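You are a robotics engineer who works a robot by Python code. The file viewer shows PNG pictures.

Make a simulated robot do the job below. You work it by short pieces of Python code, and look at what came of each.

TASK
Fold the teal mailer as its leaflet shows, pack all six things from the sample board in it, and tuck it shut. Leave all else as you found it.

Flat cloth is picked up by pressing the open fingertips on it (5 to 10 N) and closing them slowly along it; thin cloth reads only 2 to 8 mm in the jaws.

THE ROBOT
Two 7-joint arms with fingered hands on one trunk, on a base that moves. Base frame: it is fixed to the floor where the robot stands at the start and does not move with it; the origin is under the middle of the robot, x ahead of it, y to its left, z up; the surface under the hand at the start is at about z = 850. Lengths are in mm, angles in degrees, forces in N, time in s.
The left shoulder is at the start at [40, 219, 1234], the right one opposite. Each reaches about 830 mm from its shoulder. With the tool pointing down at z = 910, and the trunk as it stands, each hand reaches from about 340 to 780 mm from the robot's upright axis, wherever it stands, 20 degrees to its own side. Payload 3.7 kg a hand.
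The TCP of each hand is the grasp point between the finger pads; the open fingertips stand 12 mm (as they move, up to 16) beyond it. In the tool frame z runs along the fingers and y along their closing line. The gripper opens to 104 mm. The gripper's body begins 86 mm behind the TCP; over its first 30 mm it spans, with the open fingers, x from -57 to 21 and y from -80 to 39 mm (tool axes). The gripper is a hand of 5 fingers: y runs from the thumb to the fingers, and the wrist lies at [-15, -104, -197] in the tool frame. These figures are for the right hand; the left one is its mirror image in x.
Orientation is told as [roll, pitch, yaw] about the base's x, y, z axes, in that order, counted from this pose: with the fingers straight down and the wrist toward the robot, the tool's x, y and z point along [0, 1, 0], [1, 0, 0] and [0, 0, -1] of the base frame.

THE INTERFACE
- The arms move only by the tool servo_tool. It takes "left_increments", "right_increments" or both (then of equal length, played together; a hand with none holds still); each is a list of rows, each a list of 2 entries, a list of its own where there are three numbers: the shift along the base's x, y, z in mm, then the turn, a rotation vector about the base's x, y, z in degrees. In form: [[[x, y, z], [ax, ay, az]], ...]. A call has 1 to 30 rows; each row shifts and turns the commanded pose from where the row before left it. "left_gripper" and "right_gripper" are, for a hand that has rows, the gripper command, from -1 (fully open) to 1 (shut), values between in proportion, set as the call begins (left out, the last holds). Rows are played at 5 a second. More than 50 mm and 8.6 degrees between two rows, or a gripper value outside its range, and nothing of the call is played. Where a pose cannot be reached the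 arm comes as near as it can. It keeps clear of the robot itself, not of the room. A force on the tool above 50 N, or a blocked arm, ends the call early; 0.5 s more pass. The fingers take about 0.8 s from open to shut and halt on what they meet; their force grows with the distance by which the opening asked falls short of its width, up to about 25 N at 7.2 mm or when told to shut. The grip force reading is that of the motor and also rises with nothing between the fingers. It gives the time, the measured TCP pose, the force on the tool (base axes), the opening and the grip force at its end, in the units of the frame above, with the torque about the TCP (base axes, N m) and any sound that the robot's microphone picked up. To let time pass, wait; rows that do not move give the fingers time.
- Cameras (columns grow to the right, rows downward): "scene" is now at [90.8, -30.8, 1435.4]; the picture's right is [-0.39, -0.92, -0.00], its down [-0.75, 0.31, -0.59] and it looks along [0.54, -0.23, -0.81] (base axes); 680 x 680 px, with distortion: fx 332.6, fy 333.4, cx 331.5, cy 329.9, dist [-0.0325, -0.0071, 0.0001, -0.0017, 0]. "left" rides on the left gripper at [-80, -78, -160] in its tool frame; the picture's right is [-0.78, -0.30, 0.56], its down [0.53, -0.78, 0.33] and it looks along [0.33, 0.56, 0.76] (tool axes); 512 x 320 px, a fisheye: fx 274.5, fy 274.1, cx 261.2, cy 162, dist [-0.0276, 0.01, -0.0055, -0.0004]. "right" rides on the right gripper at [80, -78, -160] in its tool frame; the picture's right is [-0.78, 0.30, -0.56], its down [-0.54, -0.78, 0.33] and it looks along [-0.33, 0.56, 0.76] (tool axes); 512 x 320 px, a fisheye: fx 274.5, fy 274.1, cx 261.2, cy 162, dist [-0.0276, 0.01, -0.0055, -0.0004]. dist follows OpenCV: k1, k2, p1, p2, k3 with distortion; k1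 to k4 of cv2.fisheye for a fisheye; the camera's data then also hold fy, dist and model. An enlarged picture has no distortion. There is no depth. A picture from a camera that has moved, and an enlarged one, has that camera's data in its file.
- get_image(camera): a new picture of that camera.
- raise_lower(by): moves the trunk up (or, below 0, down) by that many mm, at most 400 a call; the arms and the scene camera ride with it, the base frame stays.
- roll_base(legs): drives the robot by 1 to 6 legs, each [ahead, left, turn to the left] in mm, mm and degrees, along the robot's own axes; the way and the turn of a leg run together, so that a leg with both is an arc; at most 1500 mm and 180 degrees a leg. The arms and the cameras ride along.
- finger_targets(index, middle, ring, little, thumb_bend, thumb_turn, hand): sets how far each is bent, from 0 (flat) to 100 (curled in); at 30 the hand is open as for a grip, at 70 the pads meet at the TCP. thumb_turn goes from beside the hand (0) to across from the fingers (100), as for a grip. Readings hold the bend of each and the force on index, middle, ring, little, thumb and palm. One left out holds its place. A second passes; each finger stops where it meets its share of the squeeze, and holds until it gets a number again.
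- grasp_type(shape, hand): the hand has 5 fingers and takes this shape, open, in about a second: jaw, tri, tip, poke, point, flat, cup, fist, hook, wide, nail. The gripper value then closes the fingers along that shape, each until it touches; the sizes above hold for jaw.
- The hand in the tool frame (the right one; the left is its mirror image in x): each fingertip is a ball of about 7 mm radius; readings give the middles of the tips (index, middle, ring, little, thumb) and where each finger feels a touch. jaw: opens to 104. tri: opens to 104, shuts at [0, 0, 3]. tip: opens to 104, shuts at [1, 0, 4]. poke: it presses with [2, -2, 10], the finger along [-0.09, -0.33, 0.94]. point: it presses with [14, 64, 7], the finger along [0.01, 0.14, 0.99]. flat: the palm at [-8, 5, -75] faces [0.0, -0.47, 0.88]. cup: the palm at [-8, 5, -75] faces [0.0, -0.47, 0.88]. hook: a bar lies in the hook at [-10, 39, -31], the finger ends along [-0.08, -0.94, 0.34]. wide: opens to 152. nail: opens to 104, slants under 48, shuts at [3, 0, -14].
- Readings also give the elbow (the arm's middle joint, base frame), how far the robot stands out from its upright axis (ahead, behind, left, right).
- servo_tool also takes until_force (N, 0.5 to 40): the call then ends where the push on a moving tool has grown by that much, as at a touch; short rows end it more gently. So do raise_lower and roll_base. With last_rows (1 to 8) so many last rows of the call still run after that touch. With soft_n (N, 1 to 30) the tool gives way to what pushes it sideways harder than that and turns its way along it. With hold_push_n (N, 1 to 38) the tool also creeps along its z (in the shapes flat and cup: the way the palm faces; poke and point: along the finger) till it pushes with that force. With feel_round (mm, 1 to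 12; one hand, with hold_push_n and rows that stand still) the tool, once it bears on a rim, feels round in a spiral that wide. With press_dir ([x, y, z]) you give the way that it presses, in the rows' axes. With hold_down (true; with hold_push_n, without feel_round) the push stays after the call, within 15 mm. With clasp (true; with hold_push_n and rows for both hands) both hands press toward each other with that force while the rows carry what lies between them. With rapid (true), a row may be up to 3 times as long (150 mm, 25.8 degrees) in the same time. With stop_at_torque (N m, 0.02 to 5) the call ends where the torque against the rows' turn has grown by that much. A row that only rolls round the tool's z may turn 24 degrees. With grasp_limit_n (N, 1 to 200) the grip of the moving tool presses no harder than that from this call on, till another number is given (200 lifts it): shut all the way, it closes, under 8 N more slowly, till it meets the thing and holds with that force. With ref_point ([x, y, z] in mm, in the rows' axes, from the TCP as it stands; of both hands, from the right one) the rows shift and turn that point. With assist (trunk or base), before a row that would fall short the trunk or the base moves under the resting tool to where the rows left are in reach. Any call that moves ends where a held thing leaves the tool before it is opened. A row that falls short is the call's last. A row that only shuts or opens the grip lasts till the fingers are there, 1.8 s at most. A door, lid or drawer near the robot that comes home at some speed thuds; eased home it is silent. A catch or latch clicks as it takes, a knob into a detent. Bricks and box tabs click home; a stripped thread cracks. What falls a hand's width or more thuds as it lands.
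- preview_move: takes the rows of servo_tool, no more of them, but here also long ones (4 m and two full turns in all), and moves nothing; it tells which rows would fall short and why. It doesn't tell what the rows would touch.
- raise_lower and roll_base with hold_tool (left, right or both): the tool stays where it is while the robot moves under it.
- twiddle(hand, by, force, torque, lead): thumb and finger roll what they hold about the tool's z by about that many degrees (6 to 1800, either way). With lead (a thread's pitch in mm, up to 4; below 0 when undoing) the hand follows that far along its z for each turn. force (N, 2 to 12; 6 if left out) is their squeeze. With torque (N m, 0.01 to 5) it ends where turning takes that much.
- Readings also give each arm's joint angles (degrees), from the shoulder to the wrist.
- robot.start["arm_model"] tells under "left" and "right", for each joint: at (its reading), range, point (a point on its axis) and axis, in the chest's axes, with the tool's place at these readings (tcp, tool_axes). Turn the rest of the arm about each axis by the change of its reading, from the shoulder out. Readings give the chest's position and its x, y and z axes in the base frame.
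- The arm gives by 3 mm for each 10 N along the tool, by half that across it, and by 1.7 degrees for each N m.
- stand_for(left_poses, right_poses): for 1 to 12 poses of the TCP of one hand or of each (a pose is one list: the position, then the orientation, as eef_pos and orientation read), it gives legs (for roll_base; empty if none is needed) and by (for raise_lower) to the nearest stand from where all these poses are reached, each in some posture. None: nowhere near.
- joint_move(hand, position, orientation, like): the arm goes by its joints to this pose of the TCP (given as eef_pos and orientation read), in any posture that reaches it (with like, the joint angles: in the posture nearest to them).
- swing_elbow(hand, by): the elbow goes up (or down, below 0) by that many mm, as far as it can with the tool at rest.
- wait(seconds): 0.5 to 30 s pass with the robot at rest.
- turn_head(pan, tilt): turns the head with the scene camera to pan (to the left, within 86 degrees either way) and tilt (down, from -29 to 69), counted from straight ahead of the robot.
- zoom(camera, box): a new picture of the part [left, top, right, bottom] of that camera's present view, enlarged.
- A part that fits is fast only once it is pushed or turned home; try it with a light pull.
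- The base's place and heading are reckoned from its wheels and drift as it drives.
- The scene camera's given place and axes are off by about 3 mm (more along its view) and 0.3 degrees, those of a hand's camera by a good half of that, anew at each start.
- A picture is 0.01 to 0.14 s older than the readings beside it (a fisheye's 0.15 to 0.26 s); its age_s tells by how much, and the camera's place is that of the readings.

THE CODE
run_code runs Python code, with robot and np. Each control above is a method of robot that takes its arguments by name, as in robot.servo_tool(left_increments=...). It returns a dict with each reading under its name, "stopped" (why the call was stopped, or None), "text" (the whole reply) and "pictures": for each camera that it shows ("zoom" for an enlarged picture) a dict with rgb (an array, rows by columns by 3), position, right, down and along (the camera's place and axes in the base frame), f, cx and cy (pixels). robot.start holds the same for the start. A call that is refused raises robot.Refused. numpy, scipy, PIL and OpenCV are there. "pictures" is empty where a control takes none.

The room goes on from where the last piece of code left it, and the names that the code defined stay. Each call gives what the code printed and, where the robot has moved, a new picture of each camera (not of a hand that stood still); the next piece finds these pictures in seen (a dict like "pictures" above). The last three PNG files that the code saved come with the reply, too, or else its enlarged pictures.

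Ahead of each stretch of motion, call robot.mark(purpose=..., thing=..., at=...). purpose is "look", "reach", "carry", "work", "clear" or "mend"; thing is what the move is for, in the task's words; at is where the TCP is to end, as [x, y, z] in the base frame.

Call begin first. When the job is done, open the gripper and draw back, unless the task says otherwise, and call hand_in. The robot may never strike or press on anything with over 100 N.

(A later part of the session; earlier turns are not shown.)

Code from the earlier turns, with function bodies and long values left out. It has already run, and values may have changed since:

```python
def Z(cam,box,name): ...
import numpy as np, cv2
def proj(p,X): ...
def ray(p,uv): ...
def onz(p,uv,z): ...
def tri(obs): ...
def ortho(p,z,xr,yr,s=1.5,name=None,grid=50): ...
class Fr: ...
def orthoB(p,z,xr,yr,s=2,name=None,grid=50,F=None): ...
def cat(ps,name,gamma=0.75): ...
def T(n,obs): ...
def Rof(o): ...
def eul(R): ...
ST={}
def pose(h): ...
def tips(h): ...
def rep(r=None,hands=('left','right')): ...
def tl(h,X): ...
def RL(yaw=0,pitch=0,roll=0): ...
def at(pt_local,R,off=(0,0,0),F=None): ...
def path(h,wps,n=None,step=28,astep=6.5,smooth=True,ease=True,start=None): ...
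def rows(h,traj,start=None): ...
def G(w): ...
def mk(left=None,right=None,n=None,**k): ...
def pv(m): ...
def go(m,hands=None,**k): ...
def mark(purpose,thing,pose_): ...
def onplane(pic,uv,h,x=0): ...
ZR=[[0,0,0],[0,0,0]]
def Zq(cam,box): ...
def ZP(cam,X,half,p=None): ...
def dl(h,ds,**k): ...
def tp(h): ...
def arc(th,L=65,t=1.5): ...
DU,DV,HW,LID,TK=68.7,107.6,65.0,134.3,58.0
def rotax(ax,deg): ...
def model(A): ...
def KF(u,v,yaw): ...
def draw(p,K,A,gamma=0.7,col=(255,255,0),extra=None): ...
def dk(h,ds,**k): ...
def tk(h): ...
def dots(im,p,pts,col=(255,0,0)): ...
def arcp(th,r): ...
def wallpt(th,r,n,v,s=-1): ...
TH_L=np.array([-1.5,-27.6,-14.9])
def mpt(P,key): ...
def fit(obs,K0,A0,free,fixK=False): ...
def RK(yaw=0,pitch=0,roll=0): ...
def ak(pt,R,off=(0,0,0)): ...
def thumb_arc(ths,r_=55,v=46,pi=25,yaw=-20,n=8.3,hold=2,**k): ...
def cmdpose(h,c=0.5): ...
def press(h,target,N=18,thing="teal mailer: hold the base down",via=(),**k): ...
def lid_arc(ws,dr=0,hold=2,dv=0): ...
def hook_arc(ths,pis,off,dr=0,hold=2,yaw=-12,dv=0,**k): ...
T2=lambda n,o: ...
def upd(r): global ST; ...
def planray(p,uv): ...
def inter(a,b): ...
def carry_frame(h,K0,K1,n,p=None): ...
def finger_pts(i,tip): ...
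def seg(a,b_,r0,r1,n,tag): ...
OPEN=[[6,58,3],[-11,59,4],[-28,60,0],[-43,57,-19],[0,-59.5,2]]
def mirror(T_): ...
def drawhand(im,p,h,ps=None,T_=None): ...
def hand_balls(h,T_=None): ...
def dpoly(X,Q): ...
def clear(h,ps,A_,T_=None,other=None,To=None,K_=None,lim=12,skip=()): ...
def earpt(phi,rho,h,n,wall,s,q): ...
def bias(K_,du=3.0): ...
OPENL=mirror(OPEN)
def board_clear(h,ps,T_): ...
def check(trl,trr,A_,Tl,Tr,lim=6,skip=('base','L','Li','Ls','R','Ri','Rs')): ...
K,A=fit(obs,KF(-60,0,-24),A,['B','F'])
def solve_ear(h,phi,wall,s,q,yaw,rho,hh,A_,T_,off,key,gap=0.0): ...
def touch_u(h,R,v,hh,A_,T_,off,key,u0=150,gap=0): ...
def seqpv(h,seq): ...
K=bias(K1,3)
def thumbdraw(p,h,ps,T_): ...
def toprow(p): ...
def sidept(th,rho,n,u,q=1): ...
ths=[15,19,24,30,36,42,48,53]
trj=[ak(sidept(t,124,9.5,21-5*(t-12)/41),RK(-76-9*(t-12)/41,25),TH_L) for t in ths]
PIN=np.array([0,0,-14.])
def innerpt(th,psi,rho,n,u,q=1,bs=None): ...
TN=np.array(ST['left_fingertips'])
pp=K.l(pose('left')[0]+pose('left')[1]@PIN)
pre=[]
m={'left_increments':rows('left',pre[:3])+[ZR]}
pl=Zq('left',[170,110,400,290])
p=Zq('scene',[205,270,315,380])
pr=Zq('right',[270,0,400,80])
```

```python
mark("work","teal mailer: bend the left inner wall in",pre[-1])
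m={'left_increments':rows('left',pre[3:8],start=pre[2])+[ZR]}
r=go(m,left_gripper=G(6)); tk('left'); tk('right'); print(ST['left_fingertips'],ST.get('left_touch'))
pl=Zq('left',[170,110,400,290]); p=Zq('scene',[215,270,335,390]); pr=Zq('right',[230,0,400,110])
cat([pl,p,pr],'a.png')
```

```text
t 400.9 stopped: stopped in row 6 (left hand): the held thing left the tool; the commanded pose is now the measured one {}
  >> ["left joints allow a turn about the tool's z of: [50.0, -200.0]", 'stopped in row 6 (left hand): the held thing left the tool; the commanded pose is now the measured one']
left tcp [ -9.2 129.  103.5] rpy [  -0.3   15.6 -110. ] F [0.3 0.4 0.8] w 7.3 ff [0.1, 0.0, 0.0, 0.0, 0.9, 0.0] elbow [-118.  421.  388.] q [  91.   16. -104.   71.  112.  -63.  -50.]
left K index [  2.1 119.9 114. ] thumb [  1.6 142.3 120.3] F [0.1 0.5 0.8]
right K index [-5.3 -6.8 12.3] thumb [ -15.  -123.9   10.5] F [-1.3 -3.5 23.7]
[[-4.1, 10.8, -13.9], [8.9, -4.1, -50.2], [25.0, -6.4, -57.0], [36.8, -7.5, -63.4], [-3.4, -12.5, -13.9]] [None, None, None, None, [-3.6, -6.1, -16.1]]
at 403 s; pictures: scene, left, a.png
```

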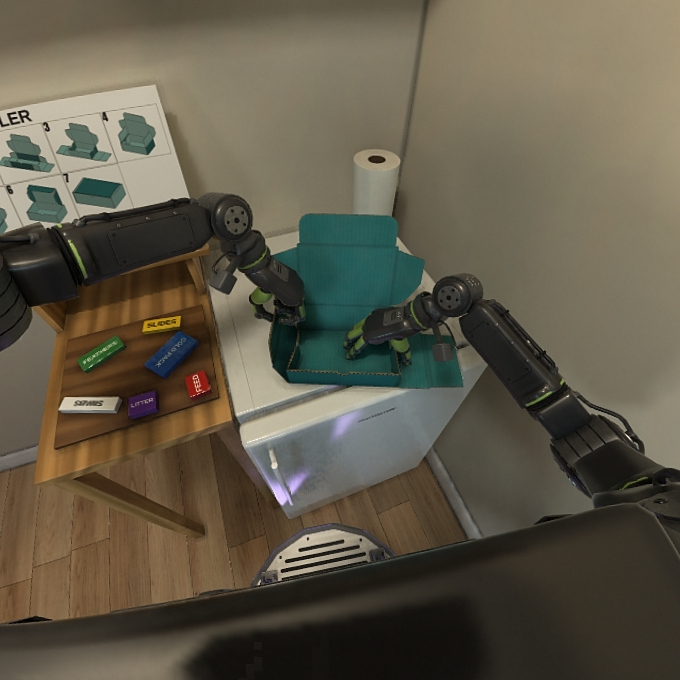

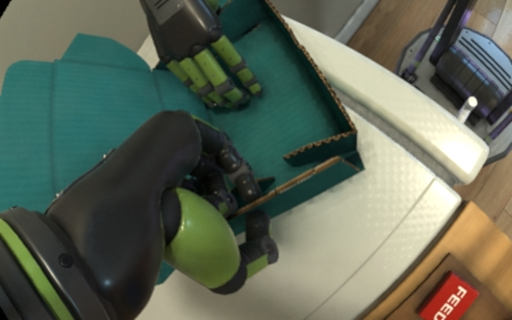

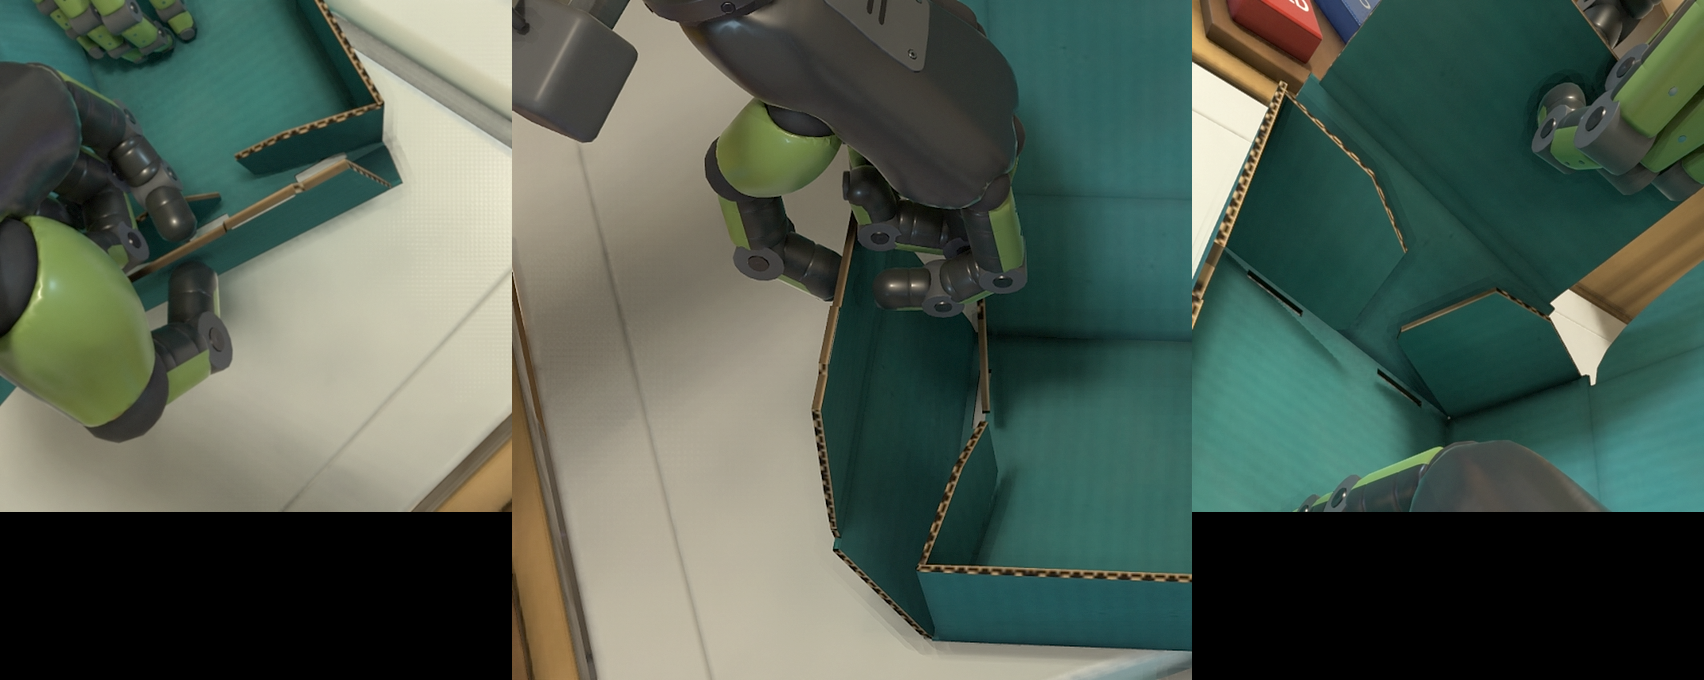

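```python
obs=[(p,(818-512,412),('Li',1)),(p,(836-512,548),('L',1)),(p,(838-512,537),('Li',0)),(p,(934-512,638),('L',0)),(p,(921-512,568),('F',2))]
K1,A1=fit(obs,bias(K,-3),dict(A,L=62,Ls=15,Li=10),['L','Ls','Li','F'],fixK=True)
obs=[(pl,(349,160),('Li',1)),(pl,(401,182),('L',1)),(pl,(383,102),('F',2)),(pl,(384,143),('L',0))]
K2,A2=fit(obs,K,dict(A,L=62,Ls=15,Li=10),['L','Ls'],fixK=False)
print(ST['left_bend'],ST['left_grip_force'] if 'left_grip_force' in ST else [k for k in ST if 'left' in k])
cat([draw(p,bias(K,-3),A1),draw(pr,K,A1)],'a.png',1)
```

```text
K [-69.1   8.6 -22.9] {'L': 66.2, 'Ls': 42.1, 'Li': -16.4, 'F': 82.1} res [0.  1.3 2.2 2.1 0.7]
K [-67.4   8.  -25.1] {'L': 64.5, 'Ls': 19.3} res [0.2 0.  0.8 0.9]
[74.0, 95.0, 96.0, 97.0, 50.0, 100.0] 0.1
at 403 s; pictures: a.png
```

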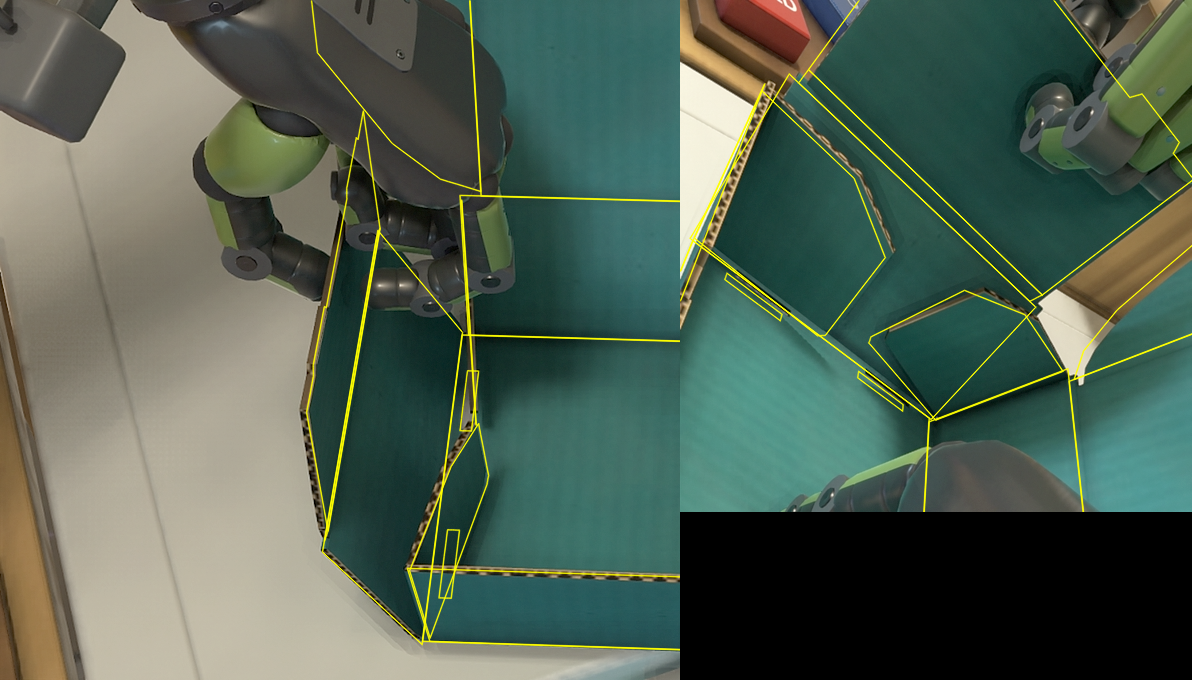

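```python
pp=K.l(pose('left')[0]+pose('left')[1]@PIN); print(pp, innerpt(65.5,93,56,0,5))
pre=[]
for psi,th,pit in((95,65,-17),(102,63,-22),(110,61,-28),(118,60,-34),(126,59,-39),(134,59,-44),(141,59,-48)):
    ps=ak(innerpt(th,psi,56,0,5),RK(-87,pit),PIN); pre.append(ps)
    Ae=dict(A,L=th,Ls=psi-th,Li=0)
    print(psi,np.round(K.l(ps[0]+ps[1]@PIN)),clear('left',ps,Ae,TN,To=OPEN,lim=10,skip=('base',)))
seqpv('left',pre)
```

```text
[  5.62652969 130.45603182 116.9840911 ] [  5.         131.95600182 117.09870557]
95 [  5. 131. 117.] {'Li': ('ring2', -4)}
102 [  5. 126. 115.] {'Li': ('ring2', -4)}
110 [  5. 120. 111.] {'Li': ('ring2', -4)}
118 [  5. 114. 108.] {'Li': ('ring2', -4)}
126 [  5. 109. 103.] {'Li': ('ring2', -4)}
134 [  5. 103.  98.] {'Li': ('ring2', -4)}
141 [ 5. 98. 93.] {'Li': ('middle2', -4)}
every row is in reach
at 405 s; pictures: scene
```

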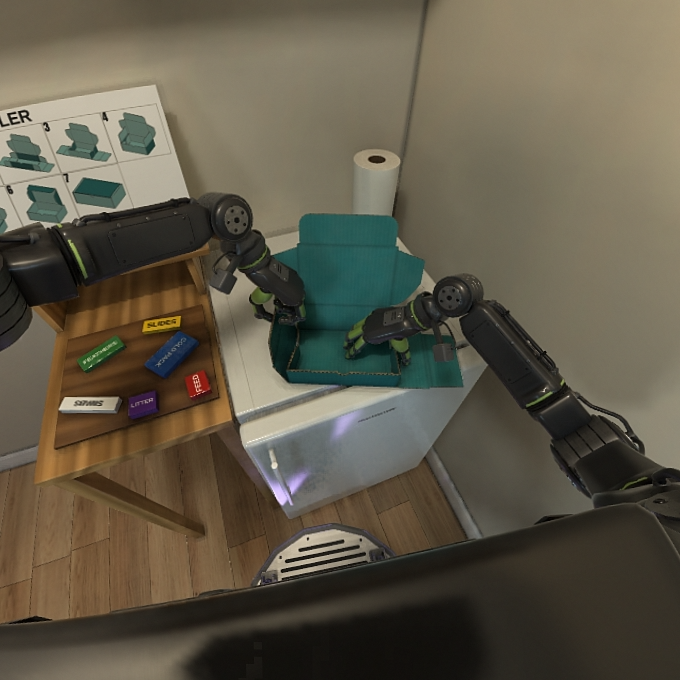

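```python
pre=[ak(innerpt(th,psi,57.5,0,5),RK(-87,pit),PIN) for psi,th,pit in((94,65,-16),(96,64.5,-18),(102,63,-22),(110,61,-28),(118,60,-34),(126,59,-39),(134,59,-44),(141,59,-48))]
mark("work","teal mailer: bend the left inner wall in",pre[-1])
r=go({'left_increments':rows('left',pre[:1])+[ZR]+rows('left',pre[1:],start=pre[0])+[ZR]},left_gripper=1); tk('left'); tk('right'); print(ST['left_fingertips'],ST.get('left_touch'))
pl=Zq('left',[170,110,400,290]); p=Zq('scene',[235,270,355,390]); pr=Zq('right',[230,0,400,110])
cat([pl,p,pr],'a.png')
```

```text
t 408.0 stopped: None {}
  >> ["left joints allow a turn about the tool's z of: [20.0, -120.0]"]
left tcp [-19.5 103.5  85.6] rpy [   0.    48.1 -109.6] F [ 2.2 -0.7  2.4] w 0.1 ff [18.0, 0.0, 0.0, 0.0, 20.0, 0.1] elbow [-138.  287.  382.] q [  92.   -9. -114.   55.   99.  -80.  -37.]
left K index [ 2.6 92.9 91.7] thumb [  3.6 101.2 102.9] F [2.3 0.2 2.4]
right K index [-3.7 -8.  10.9] thumb [ -13.2 -125.2    9.5] F [-1.8 -2.7 20.7]
[[-4.0, 4.6, -14.2], [8.8, -0.9, -58.5], [24.6, -4.6, -64.2], [37.2, -6.1, -69.8], [-2.5, -9.3, -15.6]] [[-0.6, -0.5, -10.2], None, None, None, [0.0, -3.9, -10.0]]
at 410 s; pictures: scene, left, a.png
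```

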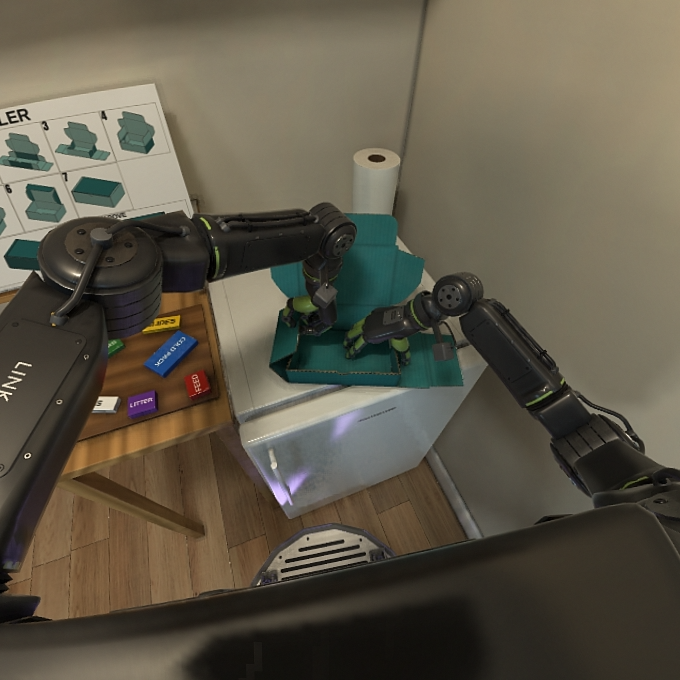

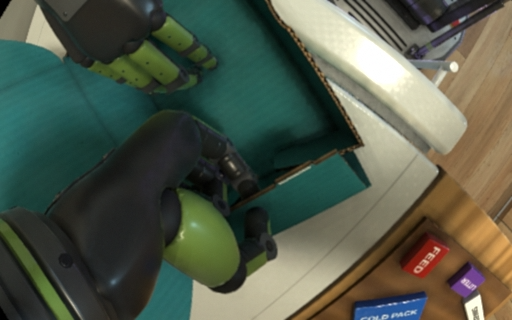

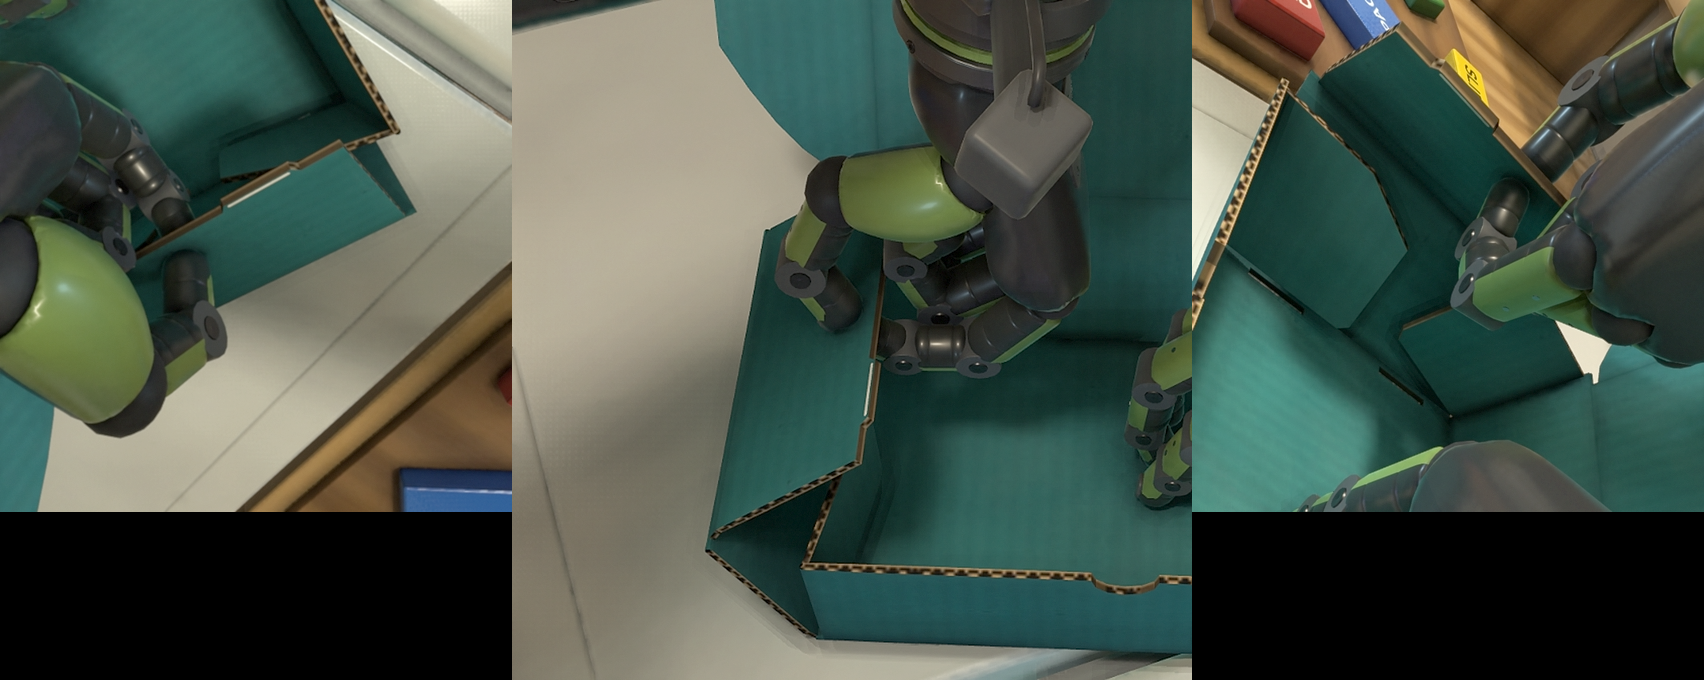

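```python
obs=[(p,(859-512,461),('Li',1)),(p,(707-512,551),('L',1)),(p,(714-512,538),('Li',0)),(p,(818-512,638),('L',0)),(p,(803-512,566),('F',2))]
K1,A1=fit(obs,bias(K,-3),dict(A,L=62,Ls=60,Li=10),['L','Ls','Li','F'],fixK=True)
wp=[ak(innerpt(th,psi,57,9.3,5),RK(-87,pit),TH_L) for th,psi,pit in((58,132,-40),(53,116,-26),(47,100,-12),(41,86,0))]
Rj=RK(-86,22)
wp+=[ak([2,205,128],RK(-86,12),TH_L),ak([-4,236,128],Rj)]
trj=path('left',wp,step=20,astep=6)
for i,t in enumerate(trj): print(i,np.round(K.l(t[0]+t[1]@TH_L)),np.round(K.l(t[0]+t[1]@np.array([-1,27.5,-14]))))
m={'left_increments':rows('left',trj)}; pv(m); print(clear('left',trj[-1],A,OPENL),board_clear('left',trj[-1],OPENL))
```

```text
K [-69.1   8.6 -22.9] {'L': 62.0, 'Ls': 64.2, 'Li': 15.0, 'F': 81.9} res [0.8 0.6 1.9 1.5 0.2]
0 [  4. 112. 111.] [ 7. 73. 71.]
1 [  5. 111. 107.] [ 8. 70. 69.]
2 [  5. 113. 106.] [ 8. 70. 71.]
3 [  5. 117. 107.] [ 8. 72. 75.]
4 [  5. 125. 108.] [ 8. 77. 80.]
5 [  5. 132. 109.] [ 8. 83. 85.]
6 [  5. 140. 109.] [ 8. 89. 90.]
7 [  5. 149. 108.] [ 8. 96. 94.]
8 [  5. 158. 105.] [  8. 104.  97.]
9 [  5. 167. 102.] [  8. 112.  99.]
10 [  5. 179. 105.] [  8. 124. 107.]
11 [  3. 192. 120.] [  7. 138. 126.]
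12 [  2. 206. 128.] [  6. 152. 139.]
13 [  0. 219. 130.] [  5. 166. 143.]
14 [ -2. 232. 132.] [  3. 179. 147.]
15 [ -4. 244. 132.] [  1. 191. 149.]
16 [ -6. 255. 132.] [ -1. 204. 150.]
17 [ -8. 267. 131.] [ -4. 216. 151.]
18 rows: every row is in reach
left fingertips at the last pose, as now bent (base frame): [[540.0, 39.0, 994.0], [562.0, 54.0, 1033.0], [578.0, 51.0, 1039.0], [591.0, 49.0, 1042.0], [548.0, 50.0, 990.0]]
{} ('thumb3', 68)
at 412 s; pictures: scene
```

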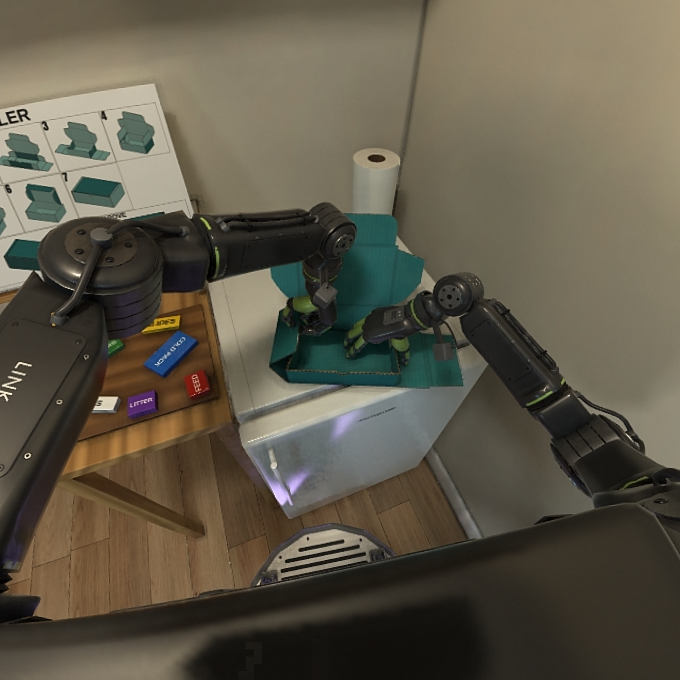

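```python
wp=[ak(innerpt(th,psi,rho,9.3,5),RK(-87,pit),TH_L) for th,psi,pit,rho in((58,130,-40,57),(53,114,-26,58),(47,98,-10,60))]
wp+=[ak([4,180,122],RK(-87,2),TH_L),ak([2,205,136],RK(-86,12),TH_L),ak([-4,232,132],Rj)]
trj=path('left',wp,step=20,astep=6)
mark("reach","teal mailer: outer face of the left inner wall",trj[-1])
r=go({'left_increments':rows('left',trj)},left_gripper=G(40))
r=robot.grasp_type(shape='jaw',hand='left'); rep(r,('left',)); tk('left')
pl=robot.get_image(camera='left')['pictures']['left']; p=Zq('scene',[215,270,345,400]); pr=Zq('right',[230,0,400,110])
cat([p,pr],'a.png')
```

```text
t 417.5 stopped: None {}
  >> ["left joints allow a turn about the tool's z of: [90.0, -60.0]"]
left tcp [ 20.1 223.9 132.7] rpy [   0.2  -21.9 -108.8] F [ 0.4  0.1 -0.5] w 41.1 ff [0.0, 0.0, 0.0, 0.1, 0.0, 0.0] elbow [-162.  540.  288.] q [ 68.  38. -69.  66. 129. -74. -82.]
t 418.7 stopped: None {}
left tcp [ 20.1 224.  132.6] rpy [   0.2  -21.9 -108.8] F [-0.2 -0.2  0. ] w 93.5 ff [0.1, 0.1, 0.0, 0.0, 0.1, 0.0] elbow [-162.  540.  288.] q [ 68.  38. -69.  66. 129. -74. -82.]
left K index [ -6.1 179.3 150.5] thumb [ -9.9 285.9 109.1] F [-0.1 -0.3  0. ]
at 420 s; pictures: scene, left, a.png
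```

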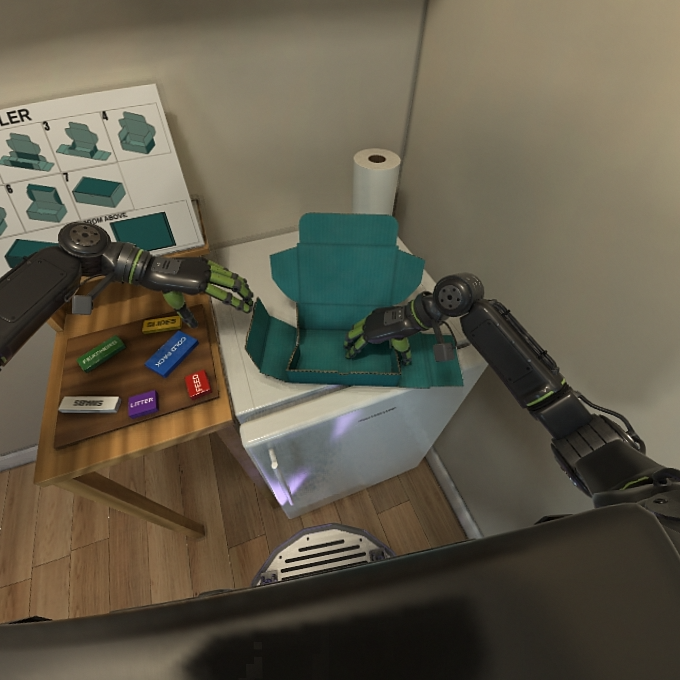

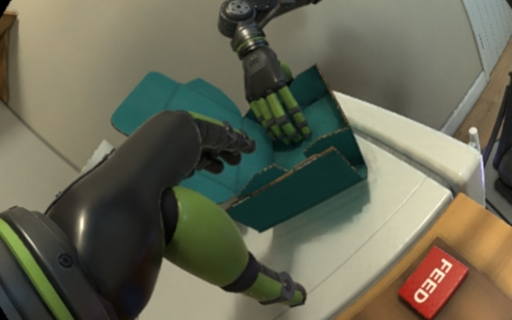

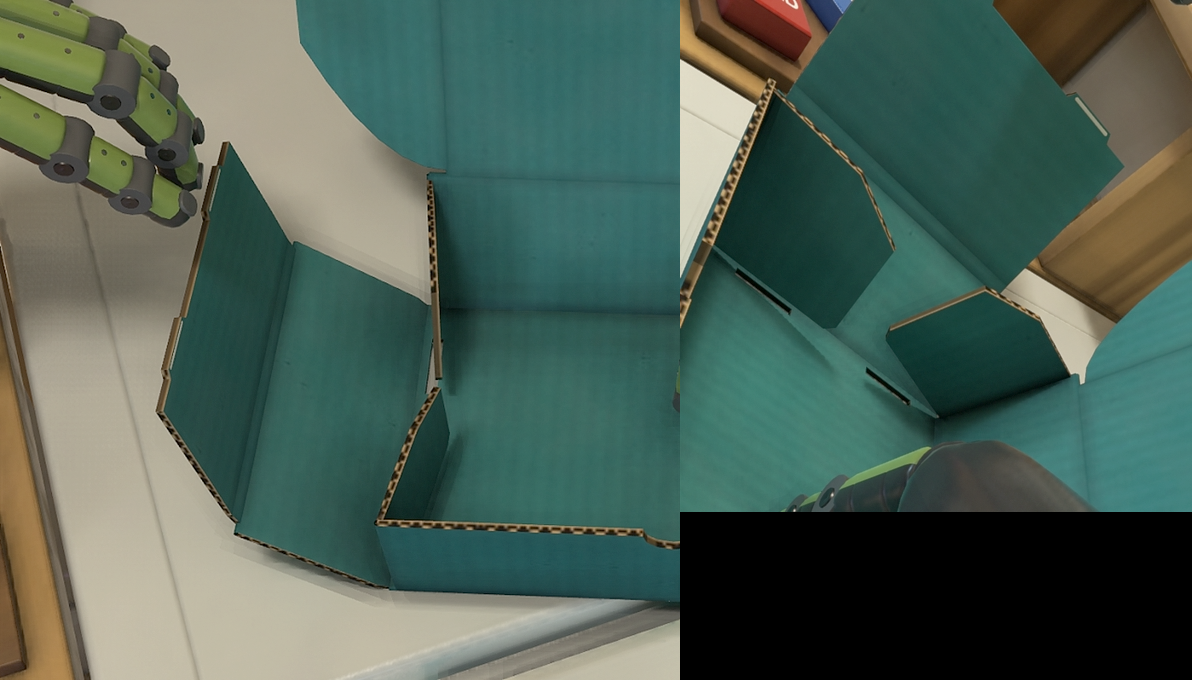

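```python
obs=[(p,(159,413),('Li',1)),(p,(236,534),('L',1)),(p,(227,143),('Li',10)),(p,(295,242),('L',2)),(p,(390,587),('L',0)),(p,(378,523),('F',2)),(p,(430,177),('B',2)),(p,(436,388),('FL',3)),(p,(438,378),('BL',2))]
K1,A1=fit(obs,bias(K,-3),dict(A,L=35,Ls=35,Li=5),['L','Ls','F','B','FL','BL'],fixK=True)
obs=[(pr,(1123-680,166),('Li',10)),(pr,(771-680,80),('F',2)),(pr,(893-680,250),('FL',3)),(pr,(986-680,290),('BL',3)),(pr,(888-680,331),('BL',2)),(pr,(1074-680,377),('B',2)),(pr,(937-680,419),('B',3))]
K2,A2=fit(obs,K,A1,['Ls','F','B','FL','BL'],fixK=False)
cat([draw(p,bias(K,-3),A1),draw(pr,K,A1)],'a.png',1)
```

```text
K [-69.1   8.6 -22.9] {'L': 36.4, 'Ls': 36.7, 'F': 81.8, 'B': 70.2, 'FL': 101.5, 'BL': 98.1} res [0.3 0.7 1.9 1.  2.3 0.1 2.1 0.4 0.9]
K [-63.2   8.2 -23.3] {'Ls': 34.6, 'F': 80.4, 'B': 70.1, 'FL': 104.5, 'BL': 98.7} res [0.5 0.3 0.2 0.1 0.  1.3 1.2]
at 420 s; pictures: a.png
```

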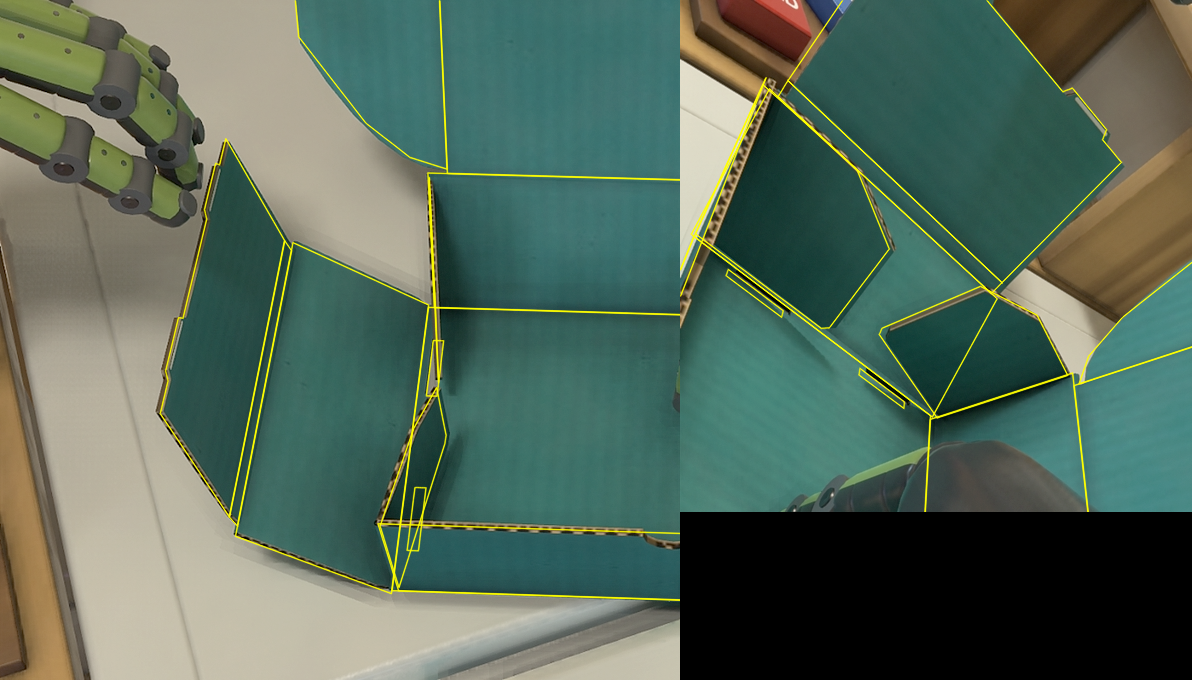

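```python
A.update(F=81,B=70,FL=103,BL=98)
def jawtips(w,h='left'):
    y=w/2+7; z=np.interp(w,[0,30,58,80,104],[4,8,8,6.5,3.5]); s=1 if h=='right' else -1
    return np.array([[6*s,y,z-0.5],[-11*s,y,z],[-27.5*s,y+0.7,z-4],[-42.5*s,y+1,np.interp(w,[0,40,104],[-12,-12,-19])],[0,-y-0.7,z-1.3]])
J58=jawtips(58)
ps=ak(innerpt(36,78,57,16,4),RK(-88,24),J58[1])
print(clear('left',ps,dict(A,L=36,Ls=37,Li=5),J58,lim=15),board_clear('left',ps,J58))
trj=path('left',[ak(innerpt(36,78,85,22,4),RK(-88,23),J58[1]),ps],step=16)
mark("reach","teal mailer: outer face of the left inner wall",ps)
m={'left_increments':rows('left',trj)}; pv(m)
r=go(m,left_gripper=G(58)); print(ST['left_fingertips']); print(np.round(tk('left')))
J58=np.array(ST['left_fingertips'])
def solve_push(h,th,psi,rho,u,R,T_,A_,q=1,gap=0.0,bs=None):
    P,r_,tag=hand_balls(h,T_); nm='L' if q>0 else 'R'; b=(psi-th) if bs is None else bs
    Ae=dict(A_); Ae.update({nm:th,nm+'s':b,nm+'i':psi-th-b}); Q=model(Ae)[nm+'i']
    isf=np.array([not t.startswith('thumb') for t in tag])
    for n in np.arange(30,0,-0.25):
        ps=ak(innerpt(th,psi,rho,n,u,q,bs),R,T_[1]); X=K.l(P@ps[1].T+ps[0]); d=dpoly(X,Q+0)-r_-1.3
        if d[isf].min()<=gap: break
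    return ps,n,np.array(tag)[isf][int(np.argmin(d[isf]))],Ae
for th,psi,pit,bs in((36,78,24,37),(44,98,24,45),(53,118,24,55),(62,138,24,64),(72,156,23,70),(82,172,22,75),(87,186,18,80),(88,200,12,85)):
    ps,n,tg,Ae=solve_push('left',th,psi,57,4,RK(-89,pit),J58,A,bs=bs)
    print(psi,n,tg,np.round(K.l(ps[0]+ps[1]@J58[1])),np.round(K.l(ps[0]+ps[1]@J58[4])),clear('left',ps,Ae,J58,To=OPEN,lim=10,skip=('base','Li')))
```

```text
{'Li': ('middle3', 7)} ('thumb3', 41)
5 rows: every row is in reach
left fingertips at the last pose, as now bent (base frame): [[503.0, -19.0, 957.0], [517.0, -27.0, 956.0], [533.0, -34.0, 959.0], [551.0, -32.0, 976.0], [559.0, 74.0, 910.0]]
t 423.0 stopped: None {}
  >> ["left joints allow a turn about the tool's z of: [80.0, -60.0]"]
left tcp [ 12.1 217.3  85.7] rpy [   0.2  -24.  -111. ] F [0.2 0.7 0.7] w 56.8 ff [0.0, 1.1, 0.0, 0.1, 0.0, 0.0] elbow [-160.  526.  265.] q [ 62.  34. -68.  61. 129. -75. -89.]
[[-6.3, 35.2, 3.9], [11.3, 35.5, 4.2], [27.8, 36.7, 0.7], [42.6, 37.9, -12.6], [-0.3, -36.0, 2.3]]
left K index [-14.5 190.   96.4] thumb [-10.7 255.8  69. ] F [-0.1  0.8  0.7]
[[-15. 190.  96.]
 [  3. 190.  96.]
 [ 20. 191. 100.]
 [ 34. 196. 113.]
 [-11. 256.  69.]]
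78 12.75 middle2 [  4. 186.  93.] [ -9. 252.  66.] {}
98 8.25 middle3 [  4. 156. 105.] [ -9. 222.  77.] {}
118 8.75 middle3 [  4. 129. 109.] [ -9. 195.  81.] {}
138 9.25 middle3 [  4. 103. 105.] [ -9. 169.  78.] {}
156 9.25 middle3 [ 4. 80. 97.] [ -9. 147.  71.] {}
172 9.5 middle3 [ 4. 62. 85.] [ -9. 129.  60.] {'L': ('thumb3', 5), 'Ls': ('thumb3', 6)}
186 9.5 middle3 [ 4. 53. 73.] [ -9. 122.  52.] {'L': ('thumb3', 3), 'Ls': ('thumb3', 9)}
200 9.5 middle3 [ 4. 53. 60.] [ -9. 123.  46.] {'L': ('thumb3', 5)}
at 423 s; pictures: scene, left
```

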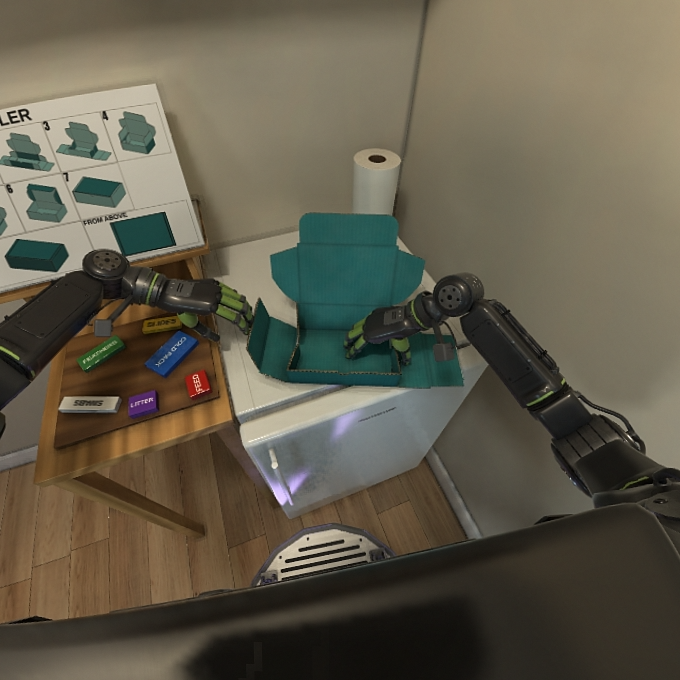

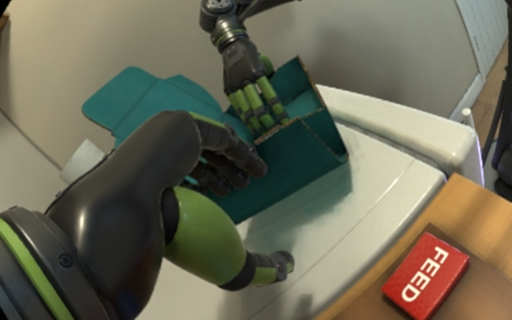

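```python
wp=[solve_push('left',th,psi,57,4,RK(-89,pit),J58,A,bs=bs)[0] for th,psi,pit,bs in((44,98,24,45),(53,118,24,55),(62,138,24,64),(72,156,23,70),(81,170,22,75))]
trj=path('left',wp,step=14)
mark("work","teal mailer: roll the left inner wall over the ears",trj[-1])
m={'left_increments':rows('left',trj)+[ZR]}; pv(m); r=go(m); tk('left'); tk('right'); print(ST.get('left_touch'))
p=Zq('scene',[255,290,365,400]); pr=Zq('right',[230,0,400,110]); pl=Zq('left',[200,110,420,300])
cat([p,pr,pl],'a.png')
```

```text
14 rows: every row is in reach
left fingertips at the last pose, as now bent (base frame): [[450.0, -110.0, 937.0], [465.0, -118.0, 937.0], [480.0, -126.0, 940.0], [495.0, -130.0, 953.0], [488.0, -53.0, 911.0]]
t 427.6 stopped: None {}
  >> ["left joints allow a turn about the tool's z of: [100.0, -40.0]"]
left tcp [-34.5 100.3  79.3] rpy [  -0.2  -22.1 -111.7] F [ 1.6 -0.1  3.6] w 57.9 ff [0.0, 3.7, 0.0, 0.0, 0.0, 0.0] elbow [-149.  475.  257.] q [ 64.  25. -74.  69. 124. -61. -78.]
left K index [-12.3  62.7  89.7] thumb [ -6.9 130.9  62.3] F [1.5 0.5 3.6]
right K index [-5.3 -8.  10.8] thumb [ -14.3 -125.1    9.2] F [-0.5 -2.6 19.2]
[None, [9.5, 34.4, 12.2], None, None, None]
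at 429 s; pictures: scene, left, a.png
```

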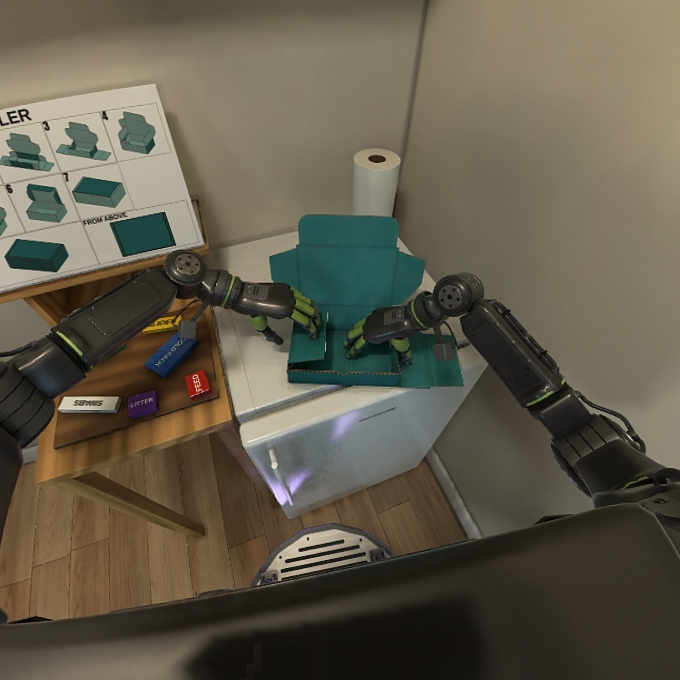

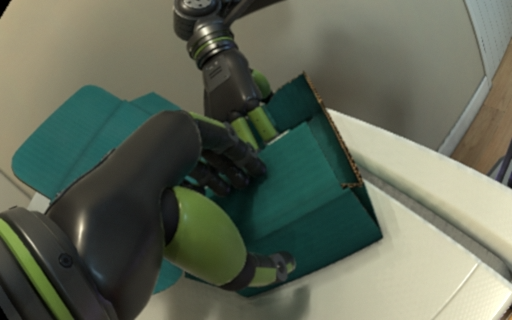

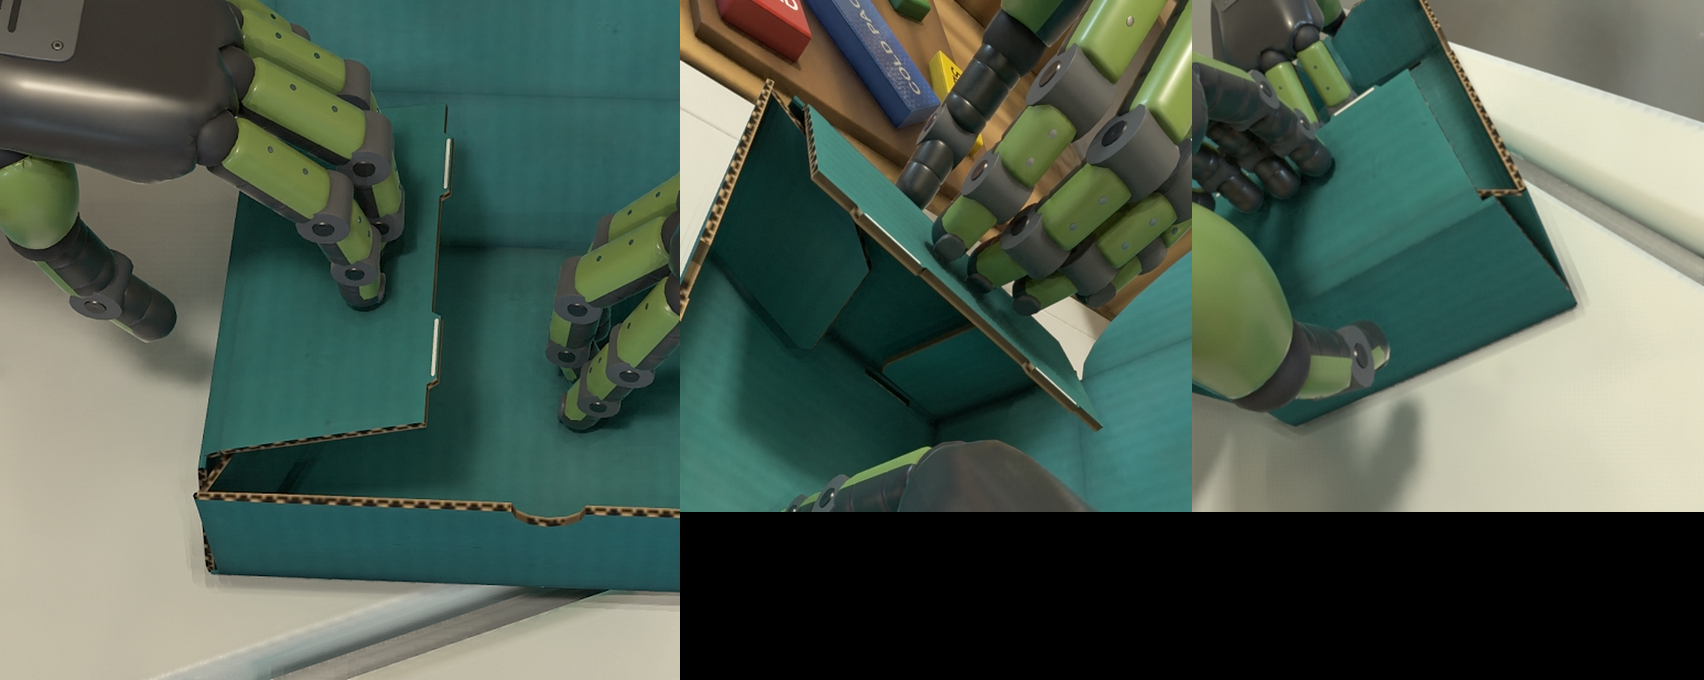

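```python
def jt(w):
    T_=jawtips(w); T_[:,2]=[3.9,4.2,0.7,-12.6,2.3]; return T_
def rollpose(psi,th,pit,w,rho=47,u=4,h='left',q=1,yaw=-90):
    T_=jawtips(w,h); T_[:,2]=[3.9,4.2,0.7,-12.6,2.3]
    return ak(innerpt(th,psi,rho,9.5,u,q,bs=min(90,psi-th)),RK(yaw,pit),T_[1]),T_
wp=[]
for psi,th,pit in((172,90,21),(185,90,17),(200,89,11),(214,88,5)):
    ps,T_=rollpose(psi,th,pit,44); wp.append(ps)
    print(psi,np.round(K.l(ps[0]+ps[1]@T_[1])),np.round(K.l(ps[0]+ps[1]@T_[4])),clear('left',ps,dict(A,L=th,Ls=90,Li=psi-th-90),T_,To=OPEN,lim=10,skip=('base','Li')))
trj=path('left',wp,step=8,astep=3.5)
mark("work","teal mailer: roll the left inner wall down",trj[-1])
r=go({'left_increments':rows('left',trj)+[ZR]},left_gripper=G(44)); tk('left'); tk('right'); print(ST.get('left_touch'))
p=Zq('scene',[255,290,365,400]); pr=Zq('right',[230,0,400,110]); pl=Zq('left',[200,110,420,300])
cat([p,pr,pl],'a.png')
```

```text
172 [ 4. 62. 83.] [ -7. 118.  64.] {'L': ('thumb3', 2), 'Ls': ('thumb3', 3)}
185 [ 4. 60. 73.] [ -7. 117.  58.] {'L': ('thumb3', 1), 'Ls': ('thumb3', 6)}
200 [ 4. 61. 62.] [ -7. 119.  53.] {'L': ('thumb3', 2), 'Ls': ('thumb3', 8)}
214 [ 4. 65. 53.] [ -7. 123.  49.] {'L': ('thumb3', 6)}
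t 432.4 stopped: None {}
  >> ["left joints allow a turn about the tool's z of: [60.0, -40.0]"]
left tcp [-37.9  93.4  76.2] rpy [   0.5   -8.1 -113.2] F [-1.3  3.2 38.5] w 43.6 ff [20.4, 17.6, 0.1, 0.0, 0.1, 0.0] elbow [-134.  450.  290.] q [ 71.  21. -83.  71. 114. -60. -66.]
left K index [-13.8  62.2  75.7] thumb [ -7.7 120.2  68.6] F [-2.4  2.4 38.5]
right K index [-5.7 -8.4 12. ] thumb [ -15.6 -124.4   10.9] F [ 4.1 -2.8 20.1]
[[-10.2, 30.4, 12.0], [8.0, 27.9, 12.0], None, None, None]
at 434 s; pictures: scene, left, a.png
```

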